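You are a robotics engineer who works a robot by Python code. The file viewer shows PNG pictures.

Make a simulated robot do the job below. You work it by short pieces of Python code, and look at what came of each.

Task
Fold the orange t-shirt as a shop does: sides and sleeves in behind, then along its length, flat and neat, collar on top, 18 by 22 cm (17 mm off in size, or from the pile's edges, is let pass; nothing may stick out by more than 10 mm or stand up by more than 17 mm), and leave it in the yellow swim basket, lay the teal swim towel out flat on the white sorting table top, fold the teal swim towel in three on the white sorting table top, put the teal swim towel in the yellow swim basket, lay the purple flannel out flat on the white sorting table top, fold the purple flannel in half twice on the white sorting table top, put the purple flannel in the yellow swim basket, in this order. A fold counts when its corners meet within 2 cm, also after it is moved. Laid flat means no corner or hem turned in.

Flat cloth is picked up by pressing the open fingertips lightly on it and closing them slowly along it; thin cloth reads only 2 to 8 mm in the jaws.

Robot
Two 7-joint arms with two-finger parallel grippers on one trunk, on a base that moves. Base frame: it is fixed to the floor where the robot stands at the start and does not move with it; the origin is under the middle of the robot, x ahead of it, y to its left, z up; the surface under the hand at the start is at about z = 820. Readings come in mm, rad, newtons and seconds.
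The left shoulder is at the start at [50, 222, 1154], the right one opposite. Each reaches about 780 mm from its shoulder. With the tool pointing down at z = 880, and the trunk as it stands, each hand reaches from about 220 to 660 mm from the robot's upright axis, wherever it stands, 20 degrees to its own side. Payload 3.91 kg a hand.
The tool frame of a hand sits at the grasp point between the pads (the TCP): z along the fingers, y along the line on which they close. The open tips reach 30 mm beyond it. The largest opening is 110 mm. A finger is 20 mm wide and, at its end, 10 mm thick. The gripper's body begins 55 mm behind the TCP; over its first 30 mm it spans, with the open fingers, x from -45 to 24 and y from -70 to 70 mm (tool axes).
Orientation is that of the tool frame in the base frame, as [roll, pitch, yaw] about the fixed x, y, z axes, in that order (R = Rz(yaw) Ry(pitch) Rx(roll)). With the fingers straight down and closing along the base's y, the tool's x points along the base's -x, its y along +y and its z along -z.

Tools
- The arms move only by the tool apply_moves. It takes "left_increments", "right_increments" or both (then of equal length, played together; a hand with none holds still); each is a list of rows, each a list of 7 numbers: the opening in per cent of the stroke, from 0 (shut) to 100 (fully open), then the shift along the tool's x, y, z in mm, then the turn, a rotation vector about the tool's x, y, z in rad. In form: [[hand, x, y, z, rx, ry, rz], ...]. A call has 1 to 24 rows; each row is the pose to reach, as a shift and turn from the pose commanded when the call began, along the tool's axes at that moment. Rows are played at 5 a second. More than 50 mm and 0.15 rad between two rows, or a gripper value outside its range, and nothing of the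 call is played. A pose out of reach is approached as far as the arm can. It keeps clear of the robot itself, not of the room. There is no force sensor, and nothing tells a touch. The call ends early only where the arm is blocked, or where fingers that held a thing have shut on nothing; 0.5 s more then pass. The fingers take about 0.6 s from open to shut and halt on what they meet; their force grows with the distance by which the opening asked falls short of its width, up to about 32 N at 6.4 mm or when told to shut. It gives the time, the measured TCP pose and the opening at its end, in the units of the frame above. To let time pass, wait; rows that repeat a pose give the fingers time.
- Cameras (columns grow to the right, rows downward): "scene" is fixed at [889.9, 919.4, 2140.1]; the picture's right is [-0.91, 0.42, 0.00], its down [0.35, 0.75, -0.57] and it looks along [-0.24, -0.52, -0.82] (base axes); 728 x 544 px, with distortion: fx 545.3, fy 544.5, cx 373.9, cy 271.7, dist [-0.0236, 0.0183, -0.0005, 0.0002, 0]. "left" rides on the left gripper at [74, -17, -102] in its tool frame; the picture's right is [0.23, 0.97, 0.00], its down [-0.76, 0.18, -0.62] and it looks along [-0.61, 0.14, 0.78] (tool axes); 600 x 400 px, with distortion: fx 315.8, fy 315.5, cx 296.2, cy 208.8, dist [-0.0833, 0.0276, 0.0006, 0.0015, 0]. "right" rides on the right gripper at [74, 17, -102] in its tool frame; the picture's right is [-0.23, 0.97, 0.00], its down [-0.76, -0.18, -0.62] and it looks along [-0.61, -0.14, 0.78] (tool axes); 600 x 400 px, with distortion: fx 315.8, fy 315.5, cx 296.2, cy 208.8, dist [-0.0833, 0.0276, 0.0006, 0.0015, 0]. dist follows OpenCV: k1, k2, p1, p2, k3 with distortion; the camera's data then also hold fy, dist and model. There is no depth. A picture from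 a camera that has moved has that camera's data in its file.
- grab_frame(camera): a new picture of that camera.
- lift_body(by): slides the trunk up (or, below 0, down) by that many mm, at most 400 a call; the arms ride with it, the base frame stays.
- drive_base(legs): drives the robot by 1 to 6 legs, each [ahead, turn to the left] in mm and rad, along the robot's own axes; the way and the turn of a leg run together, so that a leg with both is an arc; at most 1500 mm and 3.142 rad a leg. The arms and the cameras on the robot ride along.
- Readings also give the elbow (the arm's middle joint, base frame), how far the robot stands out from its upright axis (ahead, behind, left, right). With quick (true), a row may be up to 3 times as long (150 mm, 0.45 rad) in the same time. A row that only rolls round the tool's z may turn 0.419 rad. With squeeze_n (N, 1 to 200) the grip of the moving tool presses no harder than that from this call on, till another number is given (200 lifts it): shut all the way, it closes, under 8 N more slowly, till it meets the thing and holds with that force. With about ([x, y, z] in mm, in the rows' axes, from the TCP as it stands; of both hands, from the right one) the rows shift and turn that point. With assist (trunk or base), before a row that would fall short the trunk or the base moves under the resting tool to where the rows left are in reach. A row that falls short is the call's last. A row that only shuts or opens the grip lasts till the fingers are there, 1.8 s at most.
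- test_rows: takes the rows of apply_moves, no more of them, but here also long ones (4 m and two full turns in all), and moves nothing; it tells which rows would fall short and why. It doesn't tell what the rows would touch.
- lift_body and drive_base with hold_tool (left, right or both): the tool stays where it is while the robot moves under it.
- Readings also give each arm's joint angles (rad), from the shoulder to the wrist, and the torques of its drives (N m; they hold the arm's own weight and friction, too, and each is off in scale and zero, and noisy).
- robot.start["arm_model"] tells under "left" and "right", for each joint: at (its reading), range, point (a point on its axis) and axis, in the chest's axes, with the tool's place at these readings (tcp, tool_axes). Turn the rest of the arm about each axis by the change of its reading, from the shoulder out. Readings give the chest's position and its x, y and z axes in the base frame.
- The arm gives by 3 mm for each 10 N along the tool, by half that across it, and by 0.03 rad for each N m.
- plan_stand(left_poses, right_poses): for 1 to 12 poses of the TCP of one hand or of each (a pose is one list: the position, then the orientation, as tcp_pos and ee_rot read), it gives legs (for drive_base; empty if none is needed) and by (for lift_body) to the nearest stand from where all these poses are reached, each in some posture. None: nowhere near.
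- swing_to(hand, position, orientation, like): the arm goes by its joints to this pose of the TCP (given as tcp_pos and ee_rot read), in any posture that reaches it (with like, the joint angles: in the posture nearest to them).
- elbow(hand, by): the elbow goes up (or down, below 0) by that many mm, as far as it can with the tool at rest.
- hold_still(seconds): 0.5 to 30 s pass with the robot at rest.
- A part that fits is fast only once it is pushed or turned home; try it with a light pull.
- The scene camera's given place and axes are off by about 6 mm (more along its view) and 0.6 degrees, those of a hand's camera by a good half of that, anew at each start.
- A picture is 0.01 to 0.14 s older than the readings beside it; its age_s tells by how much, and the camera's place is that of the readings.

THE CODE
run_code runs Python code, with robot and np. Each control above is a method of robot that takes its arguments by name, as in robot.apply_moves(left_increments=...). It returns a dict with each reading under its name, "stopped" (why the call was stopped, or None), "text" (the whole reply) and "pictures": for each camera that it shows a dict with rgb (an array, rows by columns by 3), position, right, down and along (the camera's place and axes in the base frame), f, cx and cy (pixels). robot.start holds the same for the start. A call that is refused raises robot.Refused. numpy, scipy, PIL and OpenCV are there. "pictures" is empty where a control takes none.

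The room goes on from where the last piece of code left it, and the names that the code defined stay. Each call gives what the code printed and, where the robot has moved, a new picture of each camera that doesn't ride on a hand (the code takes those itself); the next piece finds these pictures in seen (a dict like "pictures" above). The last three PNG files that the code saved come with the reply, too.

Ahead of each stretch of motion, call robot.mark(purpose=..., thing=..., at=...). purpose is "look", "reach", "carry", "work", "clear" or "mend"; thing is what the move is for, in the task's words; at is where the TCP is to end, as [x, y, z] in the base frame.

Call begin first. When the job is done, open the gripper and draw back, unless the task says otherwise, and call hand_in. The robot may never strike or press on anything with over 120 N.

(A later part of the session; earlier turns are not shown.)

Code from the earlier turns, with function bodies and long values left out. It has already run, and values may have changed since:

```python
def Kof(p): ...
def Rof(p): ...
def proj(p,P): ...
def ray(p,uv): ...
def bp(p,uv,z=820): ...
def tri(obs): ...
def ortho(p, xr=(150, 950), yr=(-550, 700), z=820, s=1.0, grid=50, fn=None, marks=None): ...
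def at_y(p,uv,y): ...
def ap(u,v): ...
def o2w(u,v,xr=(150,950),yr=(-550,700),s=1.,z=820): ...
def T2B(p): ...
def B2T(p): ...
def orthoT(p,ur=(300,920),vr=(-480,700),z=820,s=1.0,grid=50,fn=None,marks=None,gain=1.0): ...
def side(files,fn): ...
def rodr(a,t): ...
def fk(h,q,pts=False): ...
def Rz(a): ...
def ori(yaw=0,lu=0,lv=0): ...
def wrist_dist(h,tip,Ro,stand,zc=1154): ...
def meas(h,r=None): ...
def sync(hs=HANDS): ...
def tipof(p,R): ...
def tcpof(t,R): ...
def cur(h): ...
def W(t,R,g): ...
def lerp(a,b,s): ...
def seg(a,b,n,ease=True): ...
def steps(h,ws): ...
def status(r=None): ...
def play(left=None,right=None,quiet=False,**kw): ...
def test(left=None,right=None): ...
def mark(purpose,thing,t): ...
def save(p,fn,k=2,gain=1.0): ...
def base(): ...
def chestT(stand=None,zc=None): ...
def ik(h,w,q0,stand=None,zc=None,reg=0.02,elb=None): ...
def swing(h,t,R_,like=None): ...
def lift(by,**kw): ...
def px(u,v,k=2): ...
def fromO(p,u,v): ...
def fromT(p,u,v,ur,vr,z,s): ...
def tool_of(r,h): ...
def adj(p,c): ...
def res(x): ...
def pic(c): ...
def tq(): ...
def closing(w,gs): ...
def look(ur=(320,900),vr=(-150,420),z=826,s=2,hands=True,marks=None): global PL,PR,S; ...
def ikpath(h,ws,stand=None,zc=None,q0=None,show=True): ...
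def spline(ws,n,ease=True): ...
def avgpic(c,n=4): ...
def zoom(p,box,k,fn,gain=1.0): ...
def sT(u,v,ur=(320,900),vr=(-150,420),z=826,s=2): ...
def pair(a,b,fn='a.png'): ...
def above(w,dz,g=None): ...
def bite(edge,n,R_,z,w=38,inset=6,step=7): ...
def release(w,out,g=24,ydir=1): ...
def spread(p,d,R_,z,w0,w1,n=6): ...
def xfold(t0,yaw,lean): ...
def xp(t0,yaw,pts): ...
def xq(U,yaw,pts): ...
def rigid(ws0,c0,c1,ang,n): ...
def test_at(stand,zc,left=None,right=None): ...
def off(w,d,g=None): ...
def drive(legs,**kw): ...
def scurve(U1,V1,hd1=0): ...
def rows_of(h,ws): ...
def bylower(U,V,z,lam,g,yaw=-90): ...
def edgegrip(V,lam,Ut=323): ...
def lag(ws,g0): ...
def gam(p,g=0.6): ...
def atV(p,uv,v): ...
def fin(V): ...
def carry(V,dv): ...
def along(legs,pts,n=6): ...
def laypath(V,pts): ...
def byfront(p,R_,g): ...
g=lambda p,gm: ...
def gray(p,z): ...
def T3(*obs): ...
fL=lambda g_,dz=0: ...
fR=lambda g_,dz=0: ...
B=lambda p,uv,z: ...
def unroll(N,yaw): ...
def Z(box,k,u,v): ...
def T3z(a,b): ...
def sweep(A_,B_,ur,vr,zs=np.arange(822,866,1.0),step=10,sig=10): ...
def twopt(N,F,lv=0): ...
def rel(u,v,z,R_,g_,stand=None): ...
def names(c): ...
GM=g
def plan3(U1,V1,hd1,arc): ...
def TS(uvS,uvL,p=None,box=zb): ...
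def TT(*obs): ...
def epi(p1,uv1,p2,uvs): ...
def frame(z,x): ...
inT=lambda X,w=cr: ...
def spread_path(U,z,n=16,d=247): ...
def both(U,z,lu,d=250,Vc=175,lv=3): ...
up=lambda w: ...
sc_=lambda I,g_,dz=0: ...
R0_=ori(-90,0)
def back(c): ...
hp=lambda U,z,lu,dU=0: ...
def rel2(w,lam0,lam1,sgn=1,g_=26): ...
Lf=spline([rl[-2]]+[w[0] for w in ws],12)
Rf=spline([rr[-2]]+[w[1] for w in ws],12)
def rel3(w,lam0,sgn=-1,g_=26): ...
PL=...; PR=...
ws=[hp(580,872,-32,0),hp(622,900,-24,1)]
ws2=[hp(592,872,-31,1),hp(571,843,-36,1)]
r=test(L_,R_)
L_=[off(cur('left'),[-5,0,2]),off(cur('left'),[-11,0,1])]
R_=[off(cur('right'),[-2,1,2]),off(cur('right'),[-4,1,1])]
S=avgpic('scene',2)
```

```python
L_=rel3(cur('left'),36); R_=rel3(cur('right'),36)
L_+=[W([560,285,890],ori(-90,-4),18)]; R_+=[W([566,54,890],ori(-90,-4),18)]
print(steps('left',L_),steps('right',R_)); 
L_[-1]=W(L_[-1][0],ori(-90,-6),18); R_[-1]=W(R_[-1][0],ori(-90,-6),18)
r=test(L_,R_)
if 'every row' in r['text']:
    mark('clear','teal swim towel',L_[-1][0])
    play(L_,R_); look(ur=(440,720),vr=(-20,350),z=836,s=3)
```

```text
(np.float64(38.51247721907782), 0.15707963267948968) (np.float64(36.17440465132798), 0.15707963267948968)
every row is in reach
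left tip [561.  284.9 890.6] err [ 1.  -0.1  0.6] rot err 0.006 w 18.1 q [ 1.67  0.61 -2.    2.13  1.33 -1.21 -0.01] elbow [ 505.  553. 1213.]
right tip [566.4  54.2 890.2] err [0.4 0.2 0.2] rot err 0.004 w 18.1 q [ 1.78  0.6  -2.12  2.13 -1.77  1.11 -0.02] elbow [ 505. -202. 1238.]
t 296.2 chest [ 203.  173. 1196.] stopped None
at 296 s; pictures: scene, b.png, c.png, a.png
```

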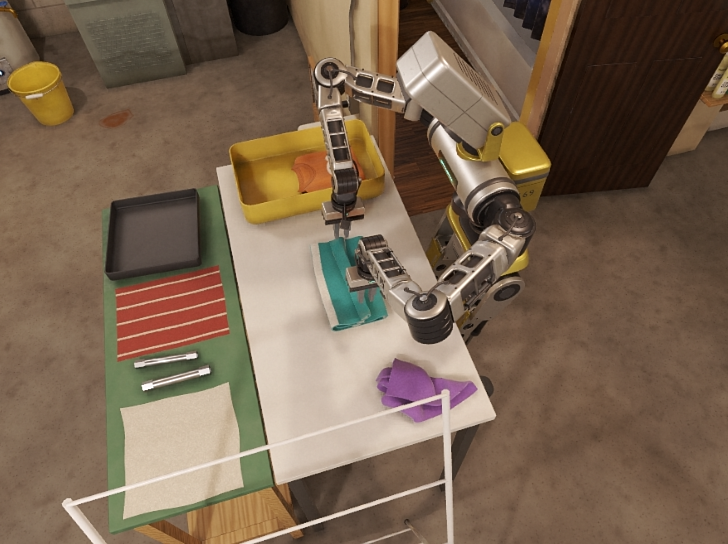

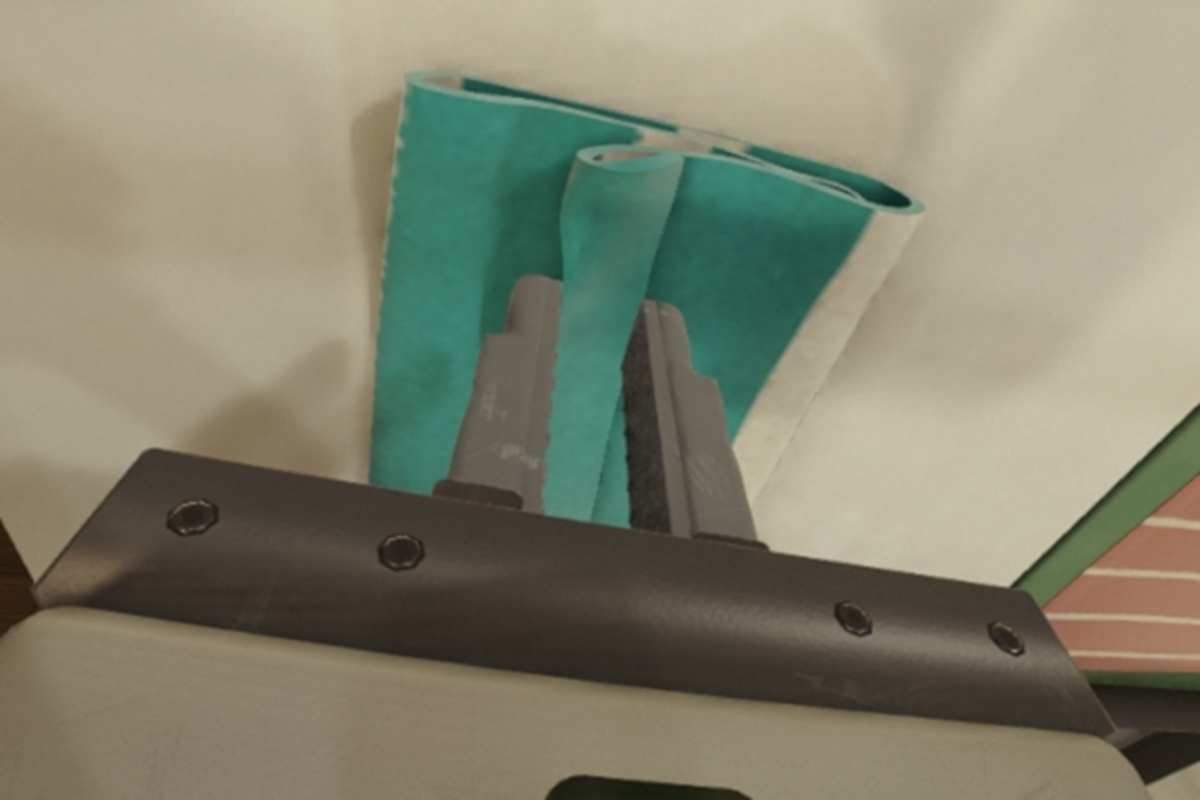

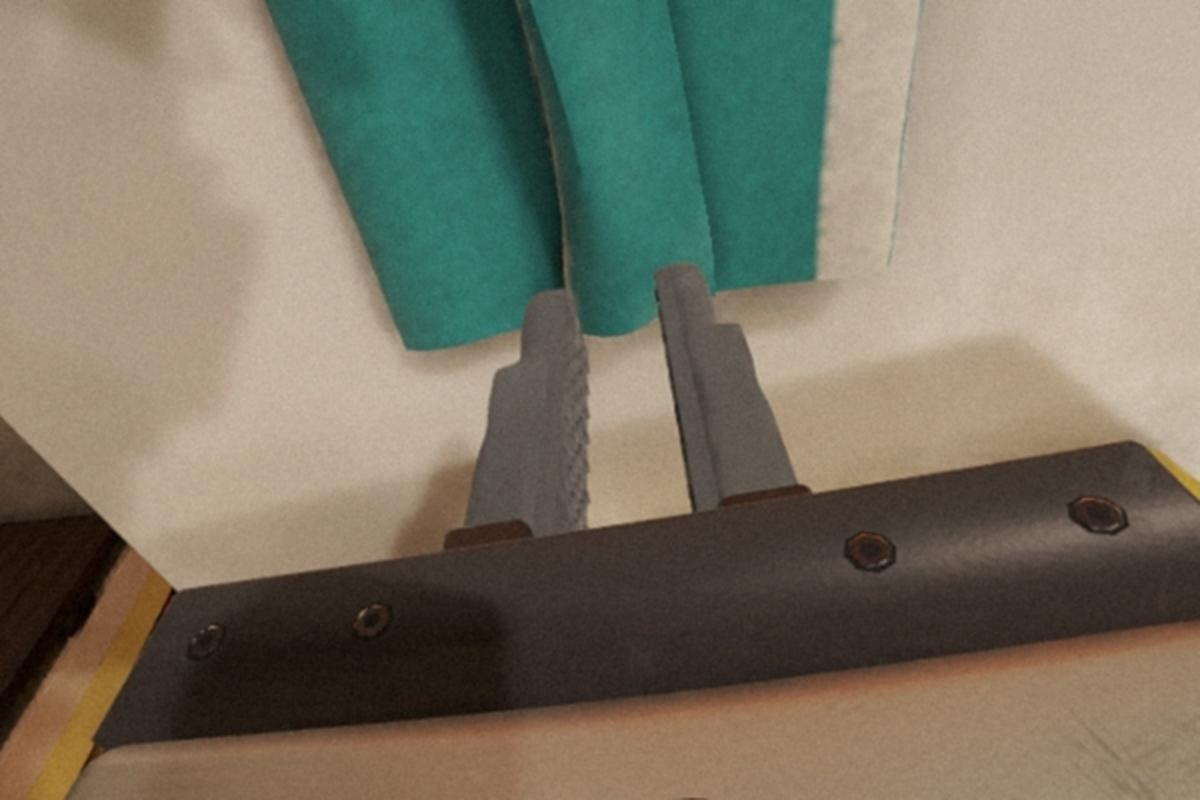

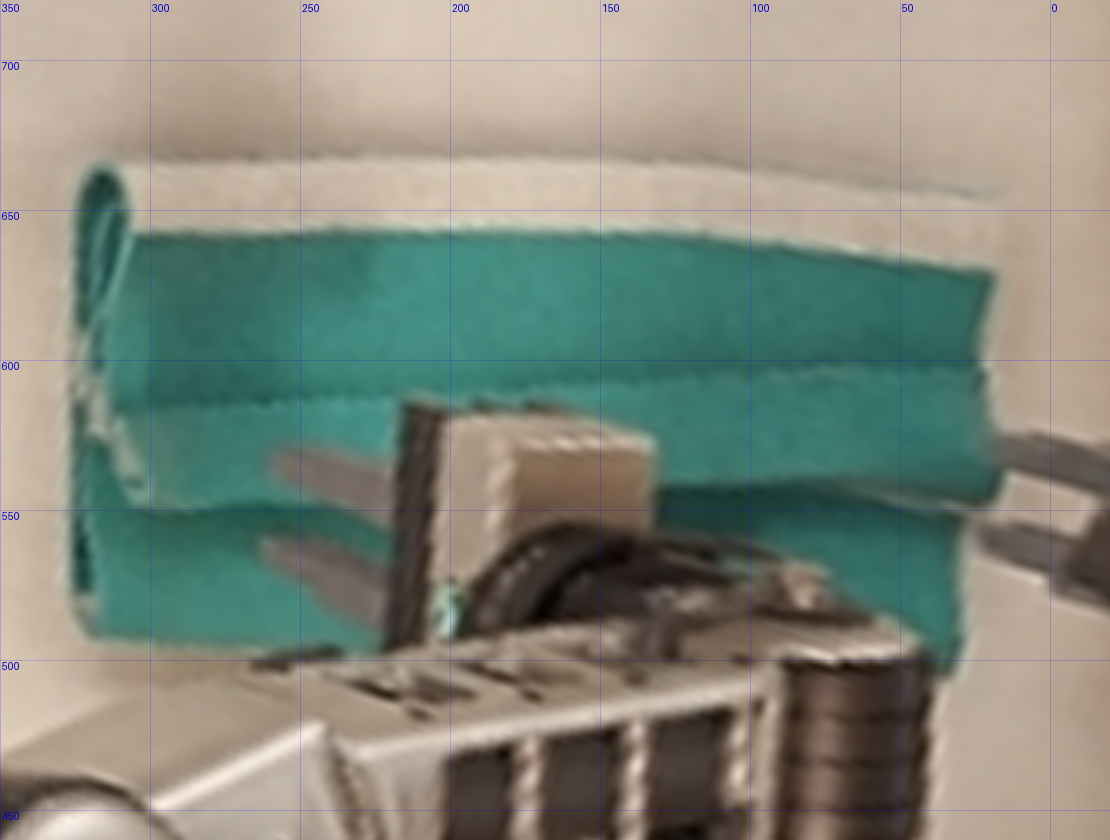

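```python
Rsp=ori(-90,0.3)
ll,rl=spread((616,283),(-1,0),Rsp,828.3,12,108,9); lr,rr=spread((625,58),(-1,0),Rsp,828.3,12,108,9)
L_=spline([cur('left'),W([600,284,878],ori(-90,-2),13),above(ll,24),above(ll,6)],4)+[ll]+rl
R_=spline([cur('right'),W([608,57,878],ori(-90,-2),13),above(lr,24),above(lr,6)],4)+[lr]+rr
print(steps('left',L_),steps('right',R_)); r=test(L_,R_)
if 'every row' in r['text']:
    mark('work','teal swim towel',rl[-1][0])
    play(L_,R_); look(ur=(440,720),vr=(-20,350),z=836,s=3)
```

```text
(np.float64(25.07809815162218), 0.0406178541135224) (np.float64(25.58293978582727), 0.04006033015445107)
every row is in reach
left tip [563.7 282.1 831.1] err [ 1.7 -0.9  2.5] rot err 0.006 w 108.0 q [ 1.53  0.55 -2.04  1.95  1.34 -1.14 -0.12] elbow [ 514.  538. 1176.]
right tip [572.6  58.4 831.1] err [1.6 0.4 2.5] rot err 0.007 w 106.9 q [ 1.63  0.53 -2.15  1.93 -1.72  1.03 -0.14] elbow [ 520. -183. 1201.]
t 299.4 chest [ 203.  173. 1196.] stopped None
at 299 s; pictures: scene, b.png, c.png, a.png
```

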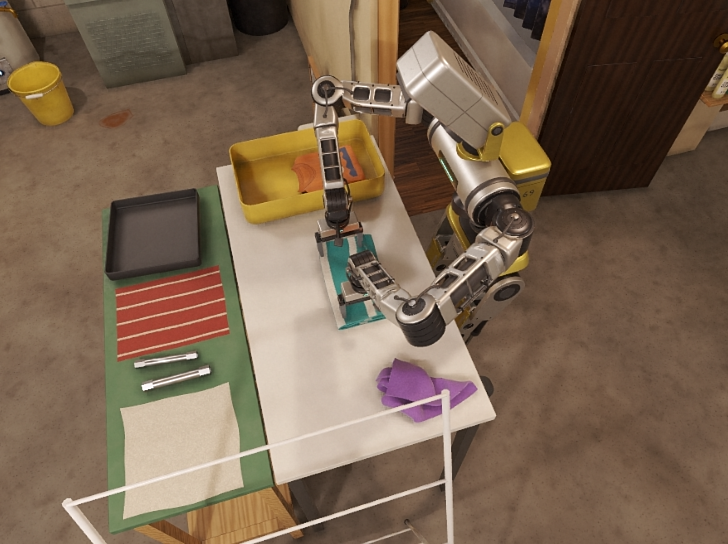

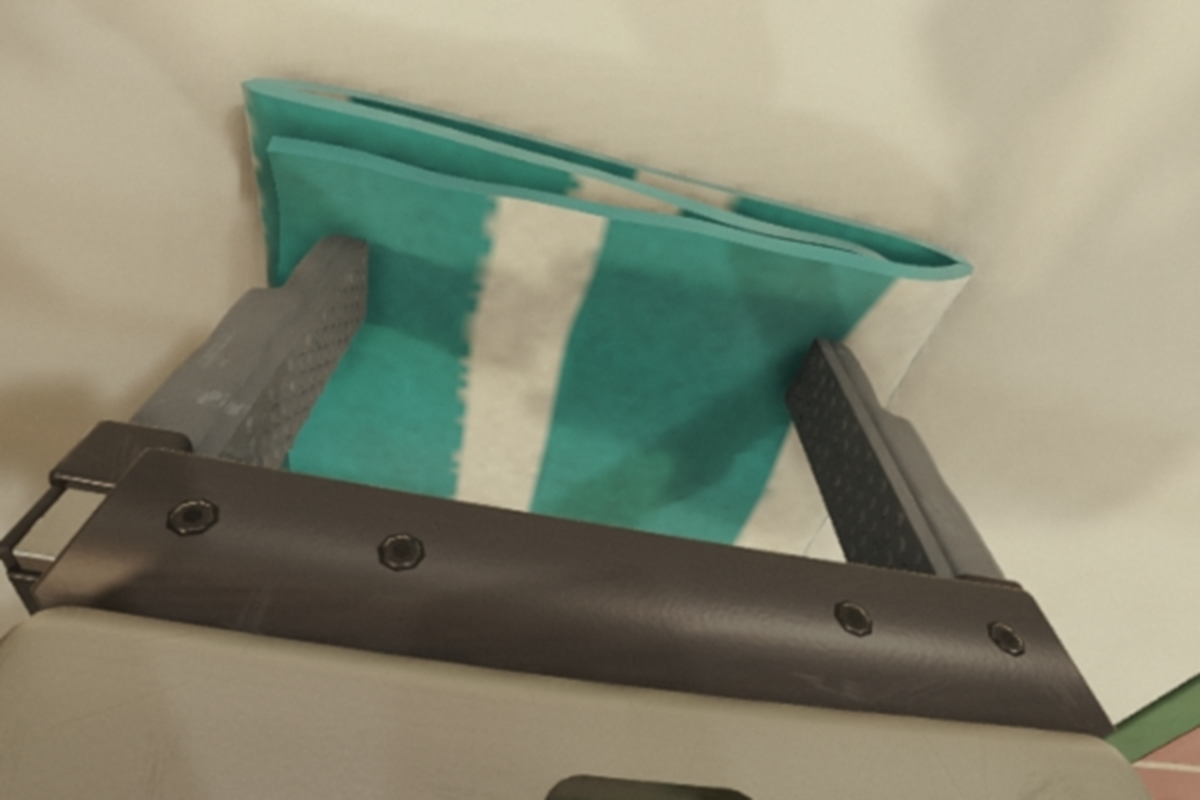

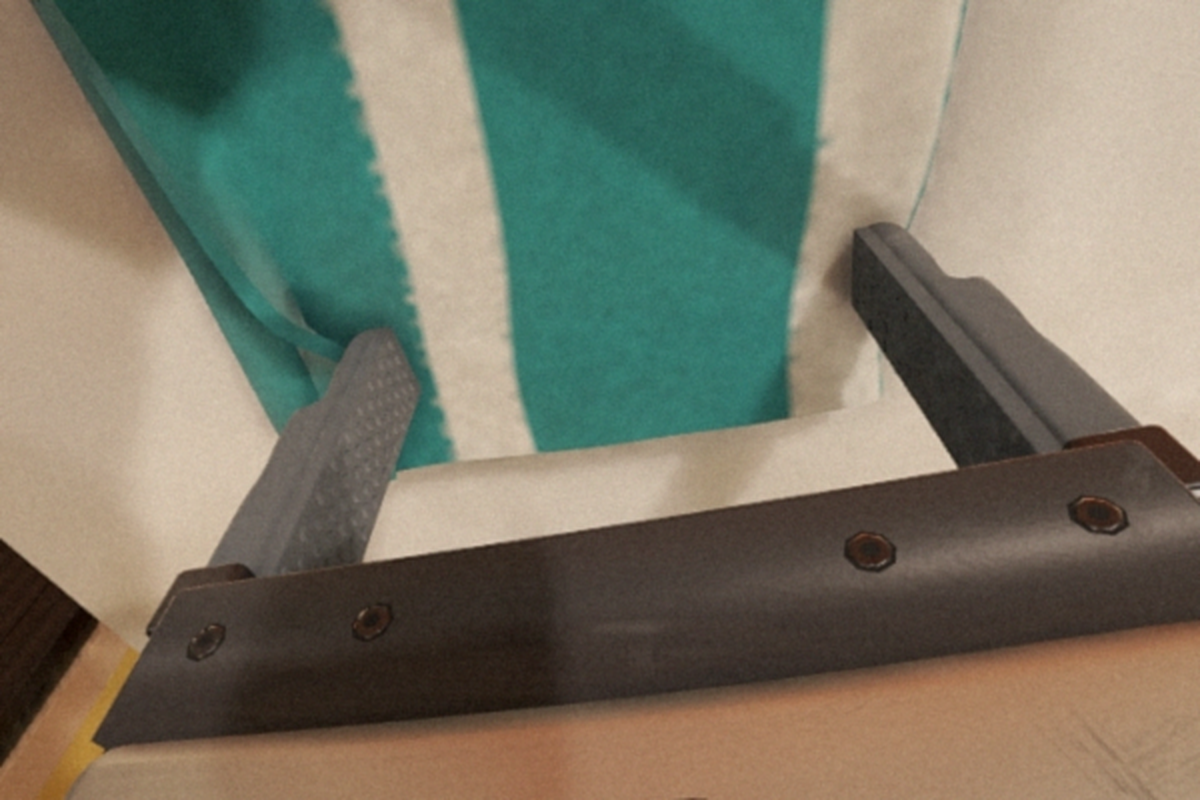

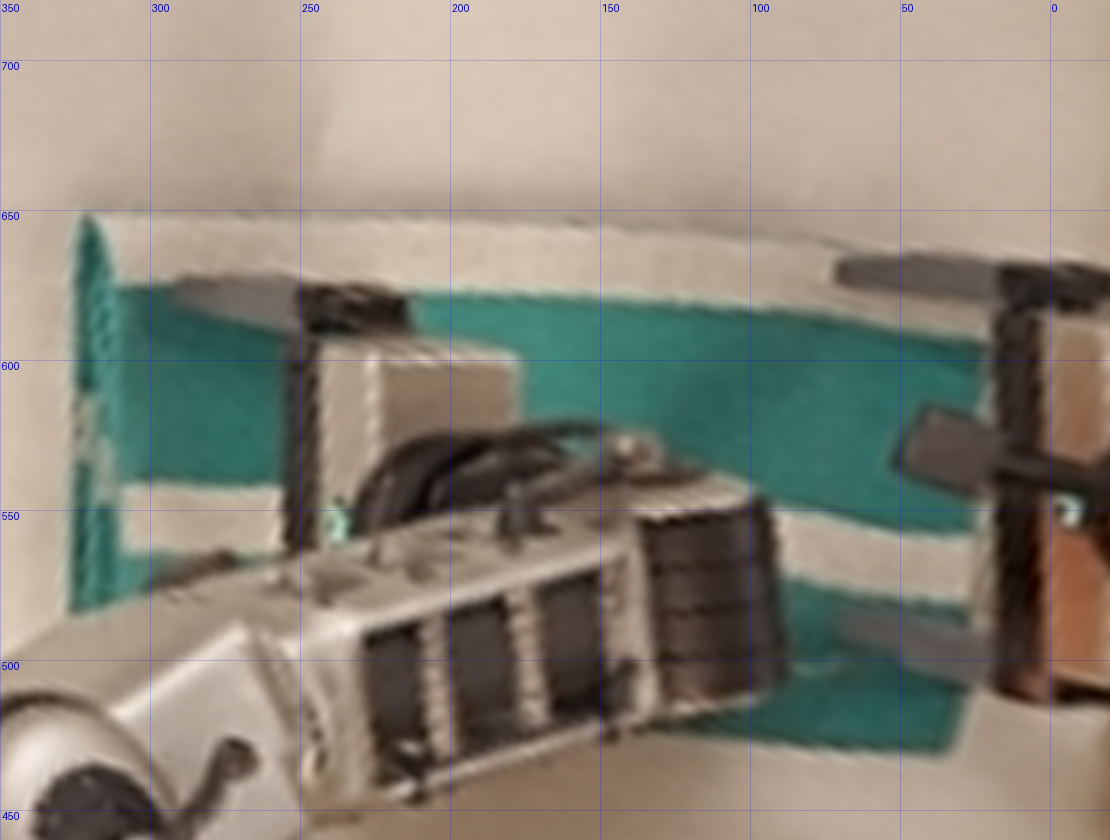

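```python
cl,cr=cur('left'),cur('right')
el=W([535,285,880],R0_,70); er=W([530,55,880],R0_,40)
L_=[above(cl,10),above(cl,28),W((cl[0]+el[0])/2+[0,0,20],R0_,90),el]; R_=[above(cr,10),above(cr,28),W((cr[0]+er[0])/2+[0,0,20],R0_,75),er]
mark('clear','teal swim towel',er[0])
play(L_,R_); look(ur=(440,720),vr=(-20,350),z=836,s=3)
```

```text
left tip [535.2 284.8 880.2] err [ 0.2 -0.2  0.2] rot err 0.006 w 69.6 q [ 1.62  0.61 -1.99  2.13  1.38 -1.22 -0.03] elbow [ 505.  553. 1204.]
right tip [530.3  54.5 880.8] err [ 0.3 -0.5  0.8] rot err 0.006 w 40.0 q [ 1.74  0.6  -2.14  2.16 -1.73  1.1   0.  ] elbow [ 508. -202. 1233.]
t 300.7 chest [ 203.  173. 1200.] stopped None
at 301 s; pictures: scene, b.png, c.png, a.png
```

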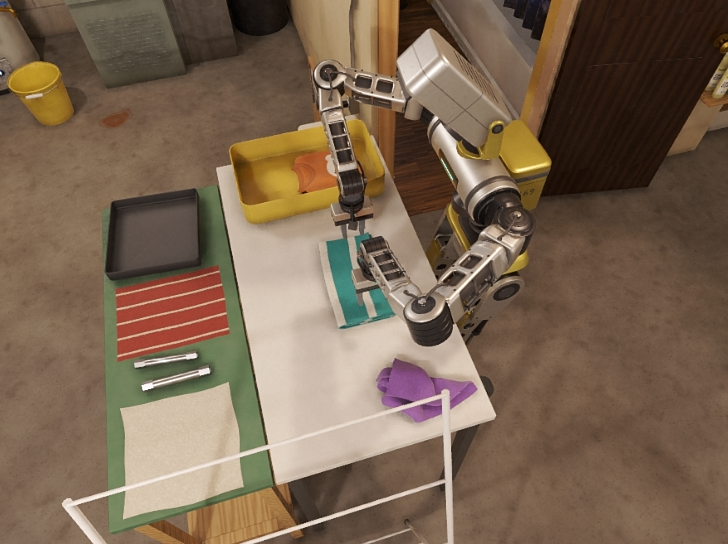

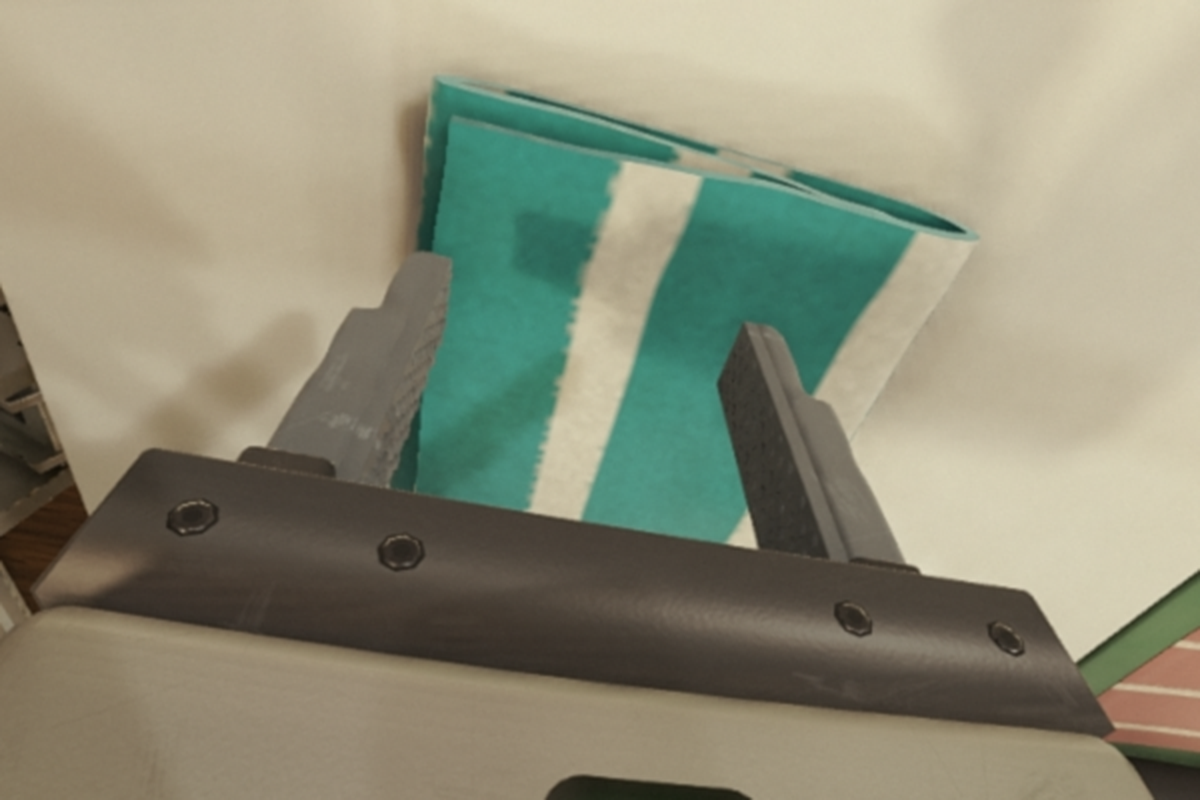

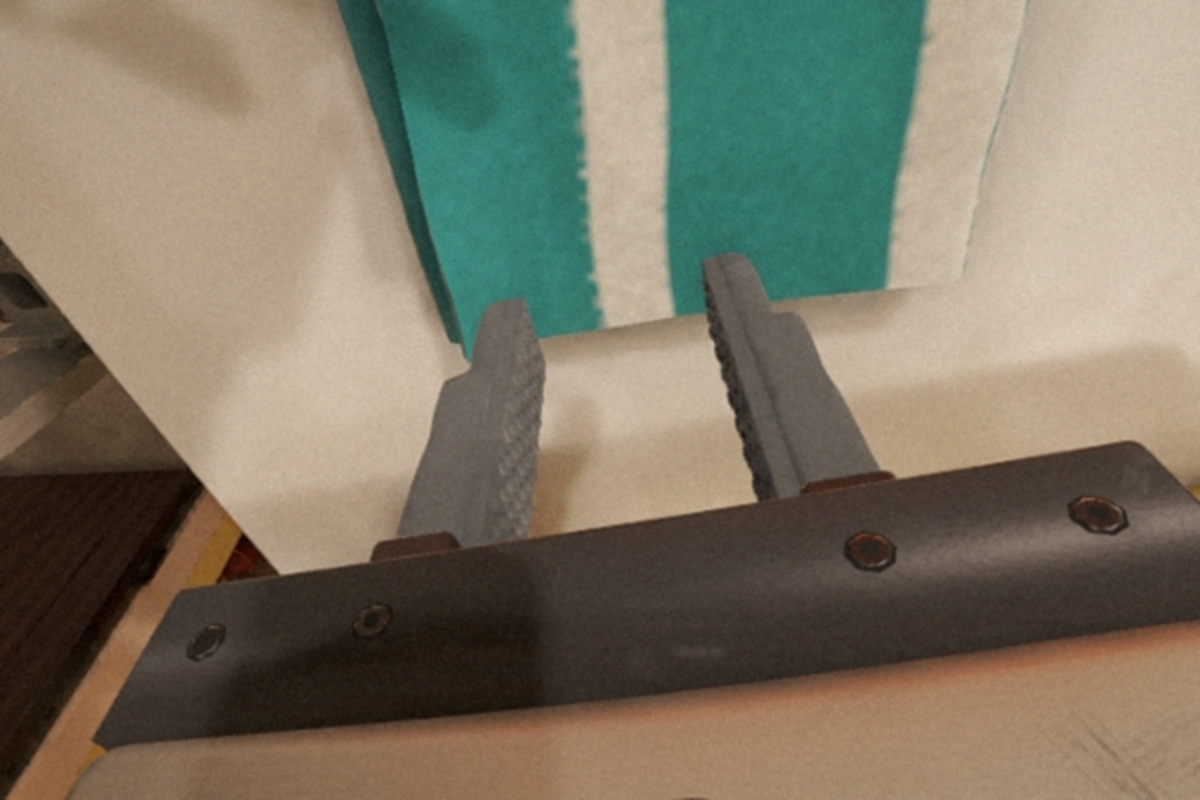

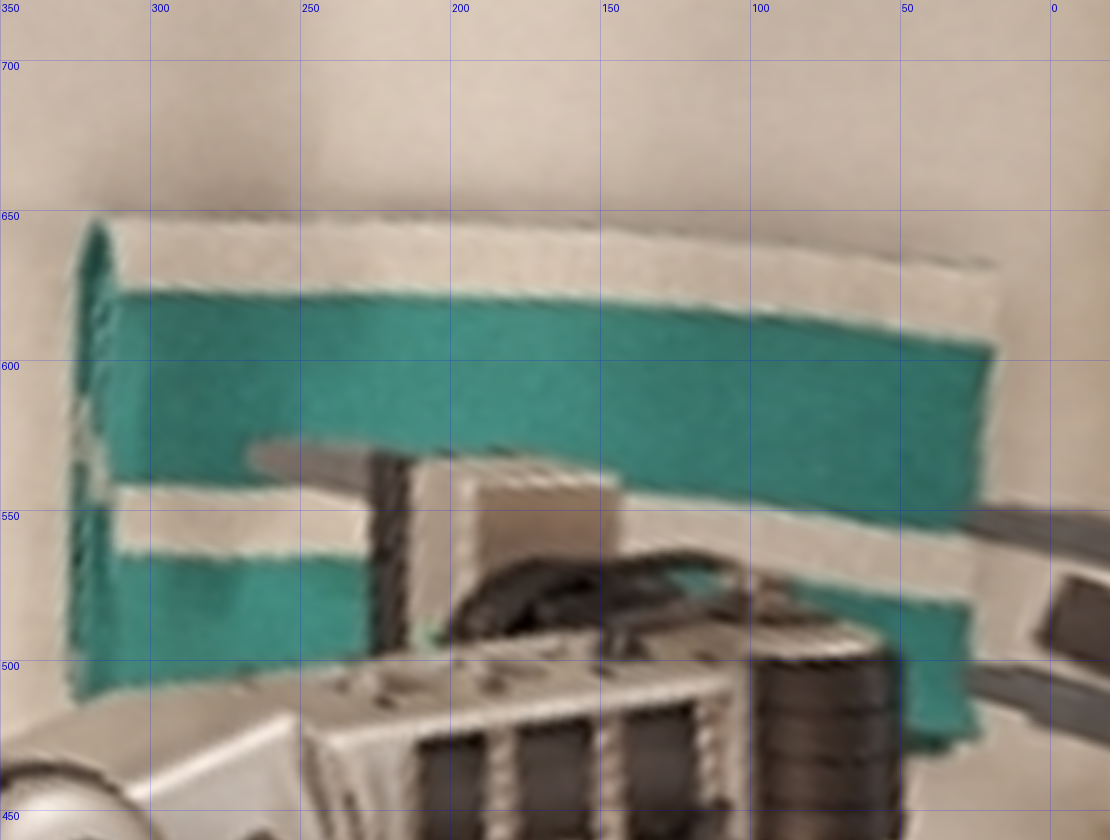

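```python
S=avgpic('scene',6); PL=avgpic('left',3); PR=avgpic('right',3)
sb=((305,225),9); zoom(S,(305,225,405,340),9,'a.png')
zoom(GM(PL,.8),(200,20,510,140),5,'b.png')
pair(dict(p=GM(PL,.8),ur=(460,680),vr=(220,345),z=838,s=4.5,grid=10),dict(p=GM(PR,.8),ur=(450,670),vr=(0,125),z=838,s=4.5,grid=10),'c.png')
```

```text
at 301 s; pictures: a.png, b.png, c.png
```

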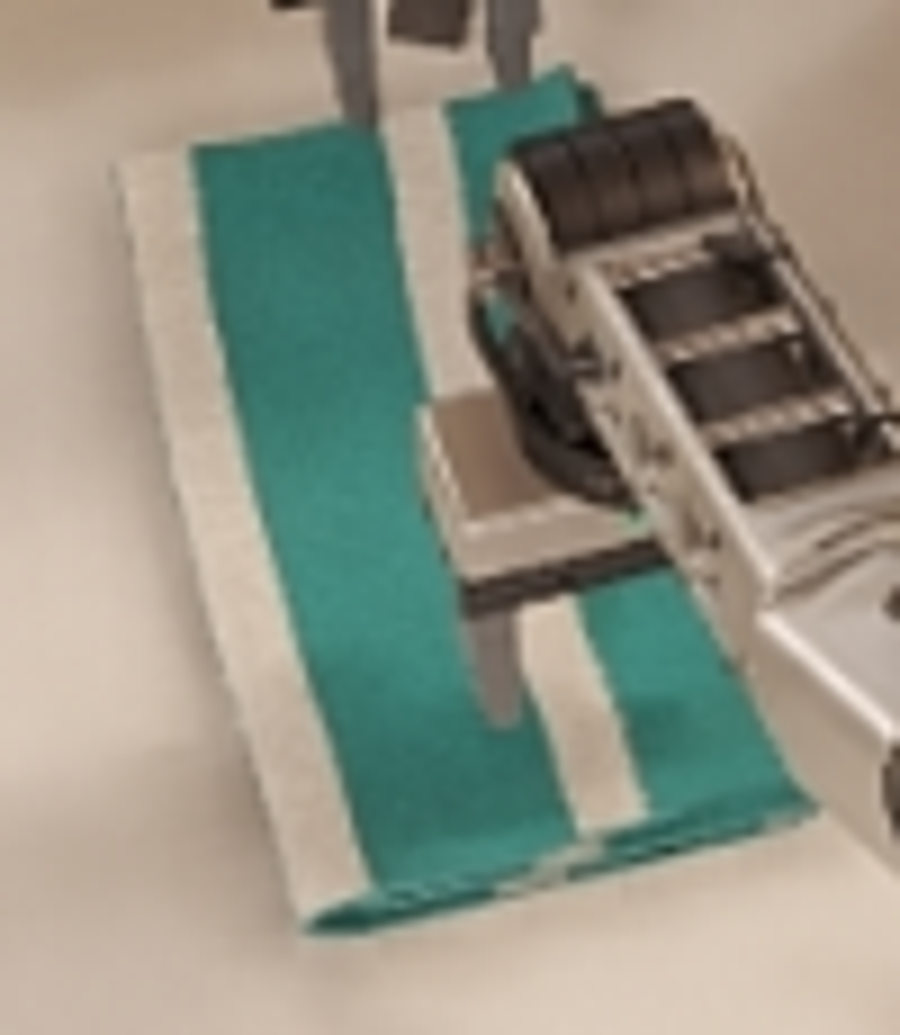

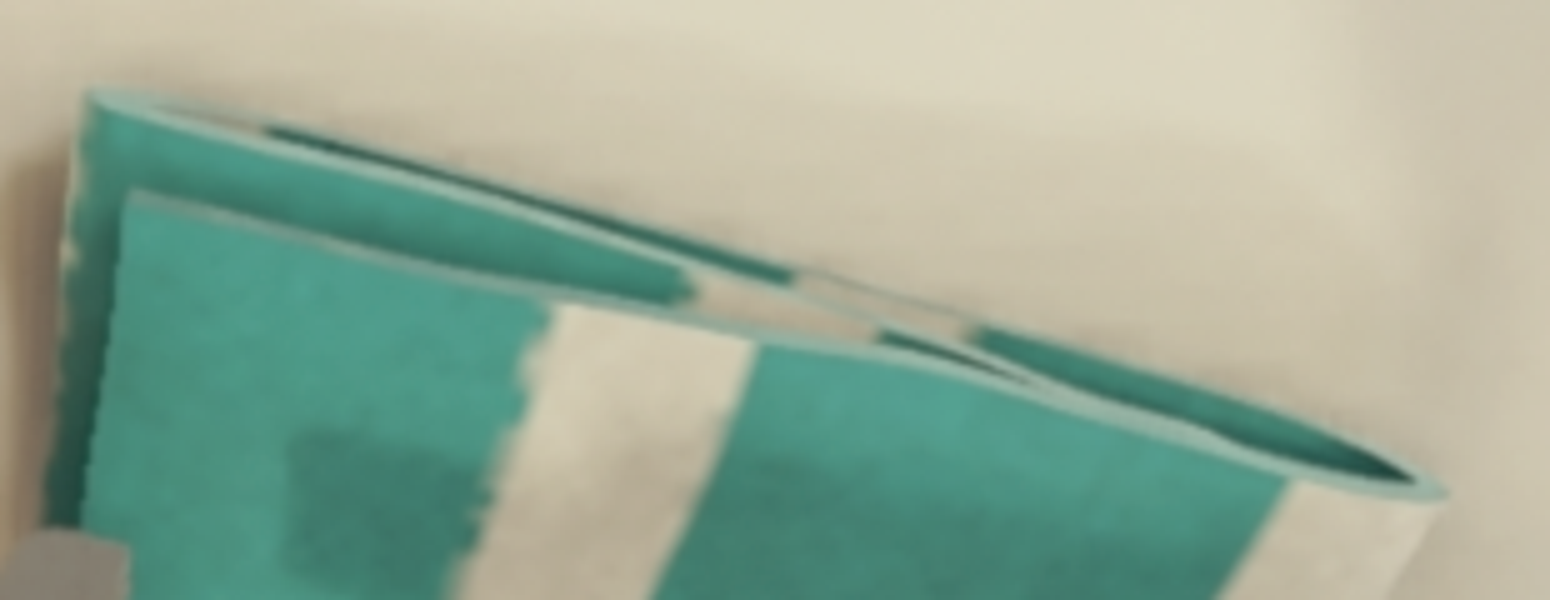

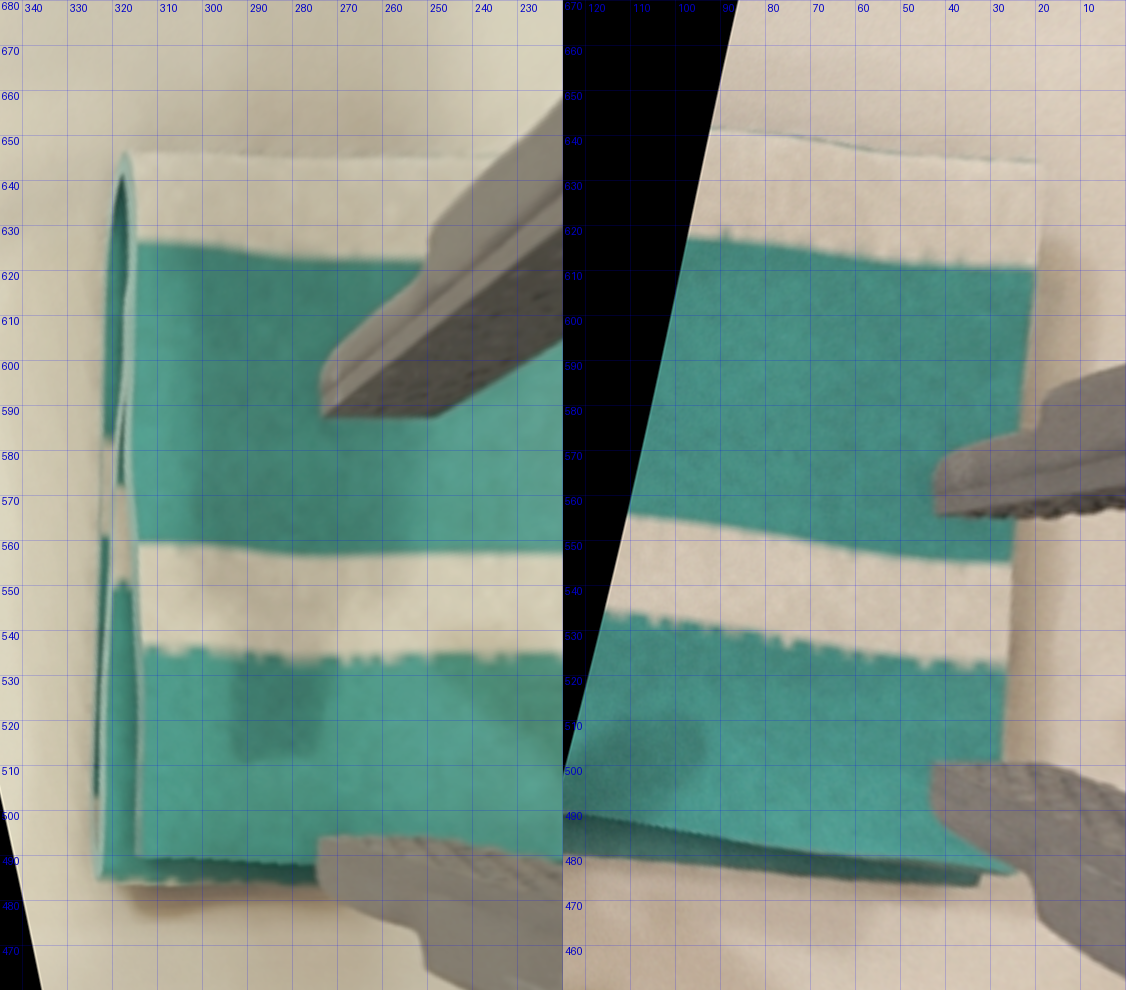

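```python
PR_a,PL_a=PR,PL
Rb=ori(-2.9); nb=np.array([np.sin(np.radians(2.9)),np.cos(np.radians(2.9))])
ll,rl=bite((567,316),nb,Rb,826.5,w=52,inset=8,step=8); lr,rr=bite((551,25),-nb,Rb,826.5,w=52,inset=8,step=8)
L_=seg(cur('left'),above(ll,45),12,ease=False); R_=seg(cur('right'),above(lr,45),12,ease=False)
print(steps('left',L_),steps('right',R_)); r=test(L_+[ll],R_+[lr])
if 'every row' in r['text']:
    mark('reach','teal swim towel',ll[0])
    play(L_,R_); look(ur=(440,720),vr=(-20,350),z=836,s=3)
```

```text
(np.float64(2.632409328195851), 0.126681814873922) (np.float64(2.0482194668883453), 0.126681814873922)
every row is in reach
left tip [565.5 281.8 871.9] err [ 0.2 -0.2  0.4] rot err 0.002 w 52.2 q [ 1.52  0.61 -1.89  2.    1.38 -1.27  1.37] elbow [ 507.  551. 1180.]
right tip [552.7  59.2 871.8] err [-0.   0.3  0.3] rot err 0.004 w 51.8 q [ 1.76  0.54 -2.18  2.06 -1.67  1.04 -1.59] elbow [ 515. -187. 1238.]
t 303.6 chest [ 203.  174. 1200.] stopped None
at 304 s; pictures: scene, b.png, c.png, a.png
```

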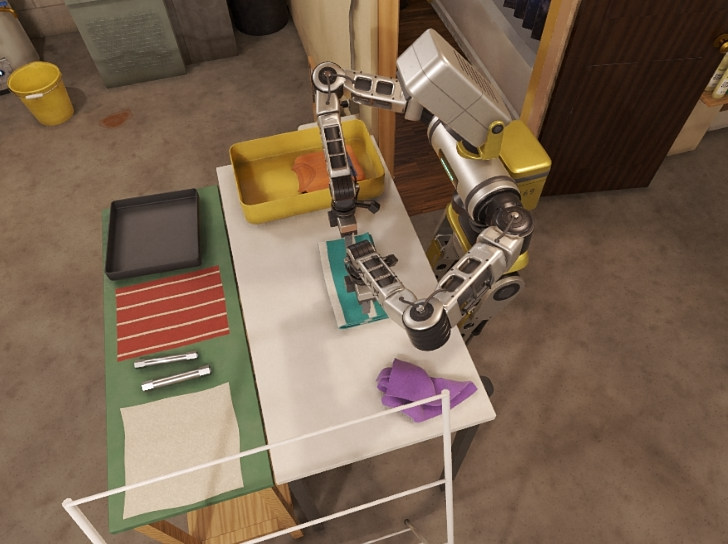

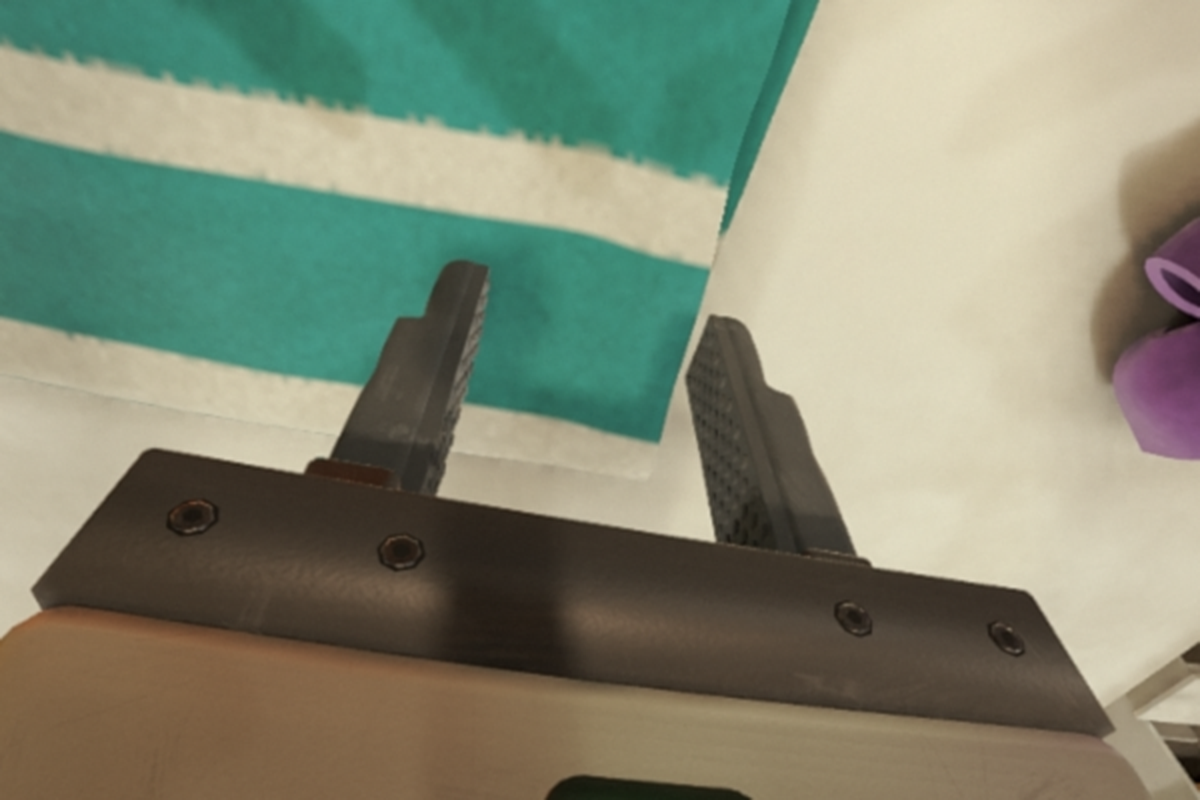

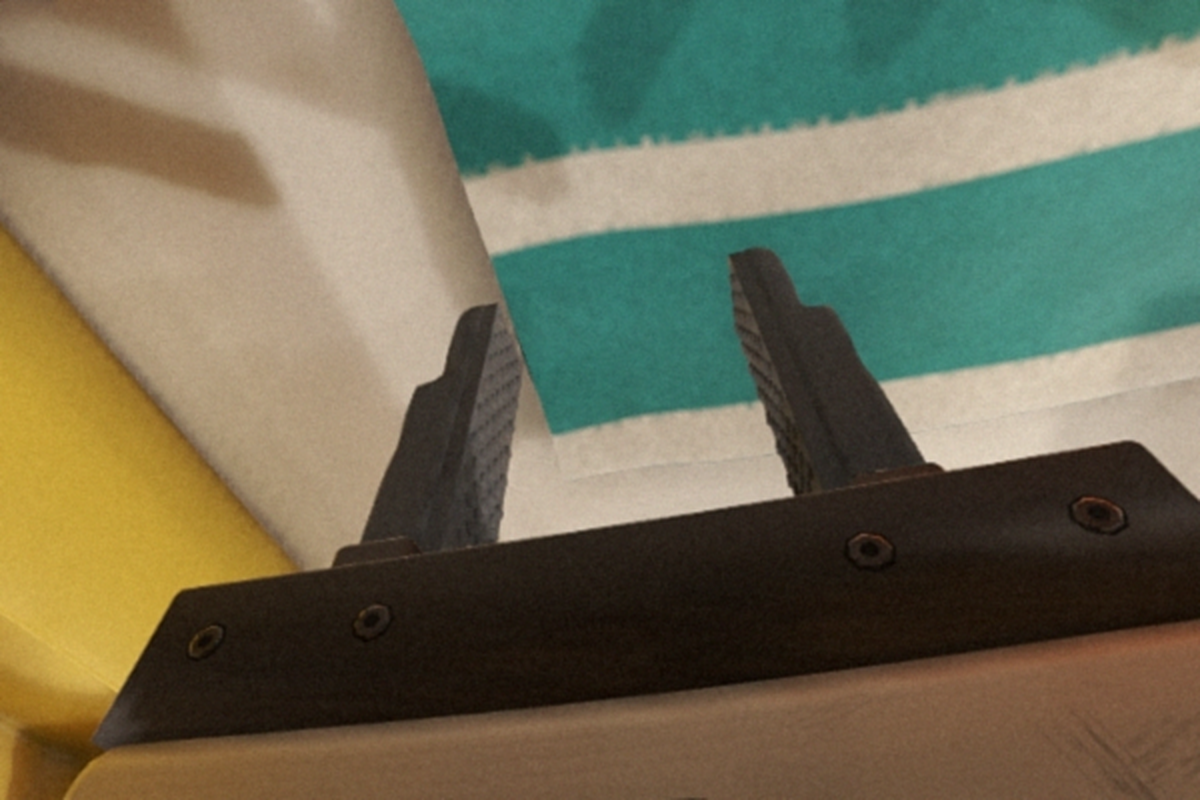

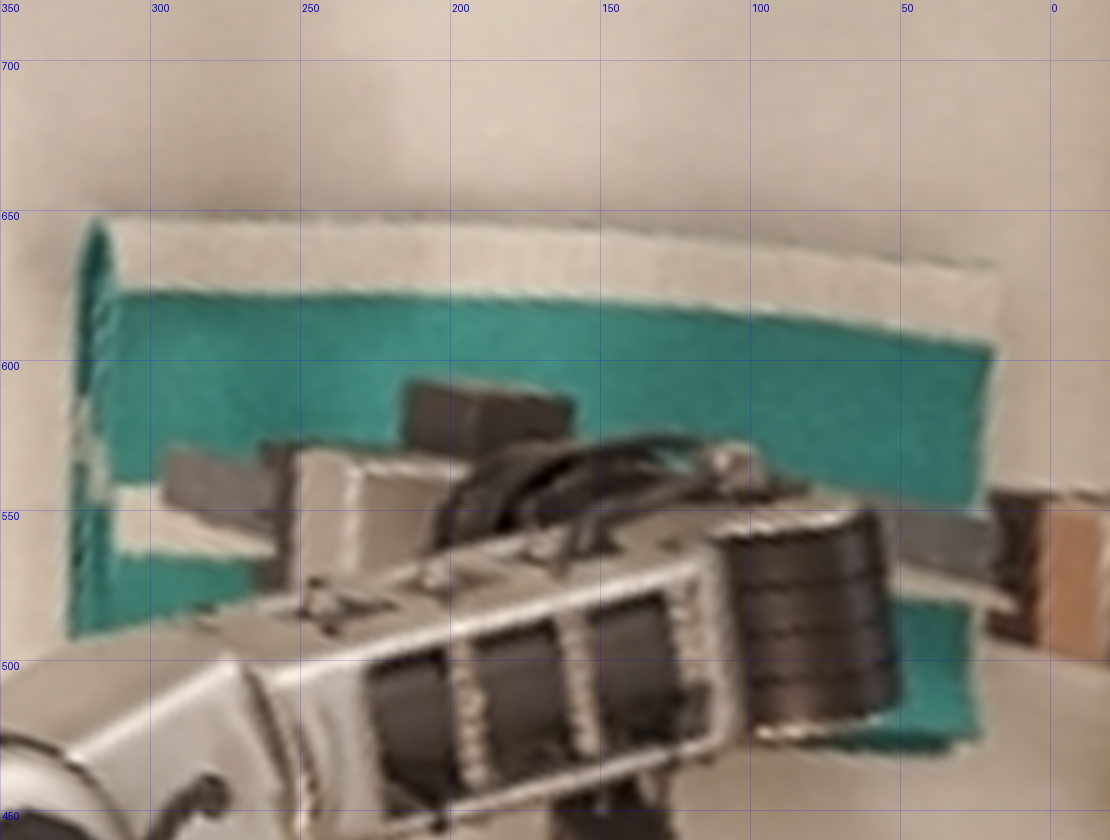

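```python
S=avgpic('scene',6); sb=((345,220),16); zoom(S,(345,220,385,250),16,'a.png')
print(T3((PR,(465,178)),(PR_a,(603,328))),T3((PR,(492,256)),(PR_a,(675,317))),T3((PR,(553,435)),(PR_a,(888,289))))
sb=((305,225),9)
e_=[(568,65),(530,82),(490,95),(443,103)]
for uv in [(393,0),(415,45),(435,100),(465,178)]: print(epi(PR,uv,S,e_))
print(TT((S,(568,65)),(PR_a,(470,362))),TT((S,(600,95)),(PR_a,(452,342))))
```

```text
(array([521.9,  27.5, 839. ]), array([0.5, 0.5])) (array([544.5,  26.1, 838.6]), array([0.8, 0.8])) (array([608.8,  23.3, 842.4]), array([0.9, 0.9]))
(array([479.7,  27.9, 839.9]), array([0., 0.]))
(array([489.4,  28.3, 837.8]), array([0.1, 0.1]))
(array([502.4,  26.9, 834.4]), array([0.1, 0.1]))
(array([520.3,  29.1, 840.4]), array([1.1, 1.1]))
(array([472.3,  17.5, 827.3]), array([0.5, 0.5])) (array([459.5,  12.9, 801.1]), array([0., 0.]))
at 304 s; pictures: a.png
```

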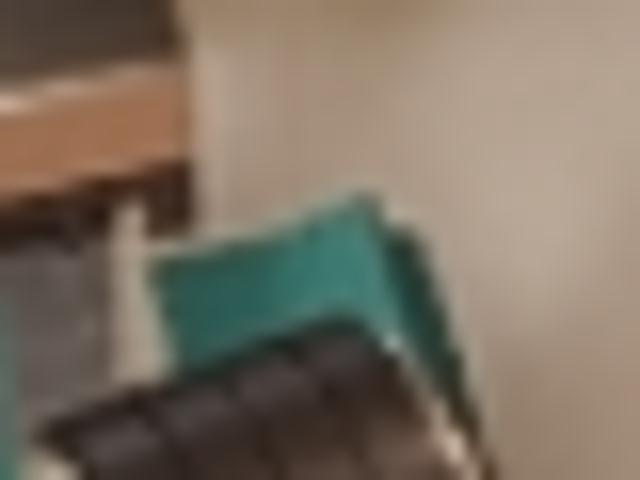

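```python
L_=[above(ll,24),above(ll,9),above(ll,2),ll]+rl[:-3]+[above(rl[-3],1.5),above(rl[-2],5)]
R_=[above(lr,24),above(lr,9),above(lr,2),lr]+rr[:-3]+[above(rr[-3],1.5),above(rr[-2],5)]
for w in L_: print(w[0],w[2])
play(L_[:8],R_[:8]); look(ur=(440,720),vr=(-20,350),z=836,s=3)
```

```text
[565.27984004 282.04354186 850.5       ] 52.0
[565.27984004 282.04354186 835.5       ] 52.0
[565.27984004 282.04354186 828.5       ] 52.0
[565.27984004 282.04354186 826.5       ] 52.0
[565.07746828 278.04866443 826.5       ] 52.0
[564.87509652 274.053787   826.5       ] 44.0
[564.67272476 270.05890957 826.5       ] 36.0
[564.470353   266.06403214 826.5       ] 28.0
[564.26798124 262.06915471 826.5       ] 20.0
[564.04031301 257.5749176  828.        ] 12.0
[564.01501654 257.07555793 831.5       ] 0.0
left tip [565.5 265.9 830.1] err [ 1.  -0.1  3.6] rot err 0.01 w 28.1 q [ 1.43  0.52 -1.93  1.91  1.28 -1.21  1.41] elbow [ 515.  530. 1156.]
right tip [553.8  74.5 830. ] err [ 0.3 -0.5  3.5] rot err 0.009 w 28.1 q [ 1.61  0.48 -2.16  1.97 -1.78  1.03 -1.55] elbow [ 527. -169. 1201.]
t 305.6 chest [ 202.  173. 1201.] stopped None
at 306 s; pictures: scene, b.png, c.png, a.png
```

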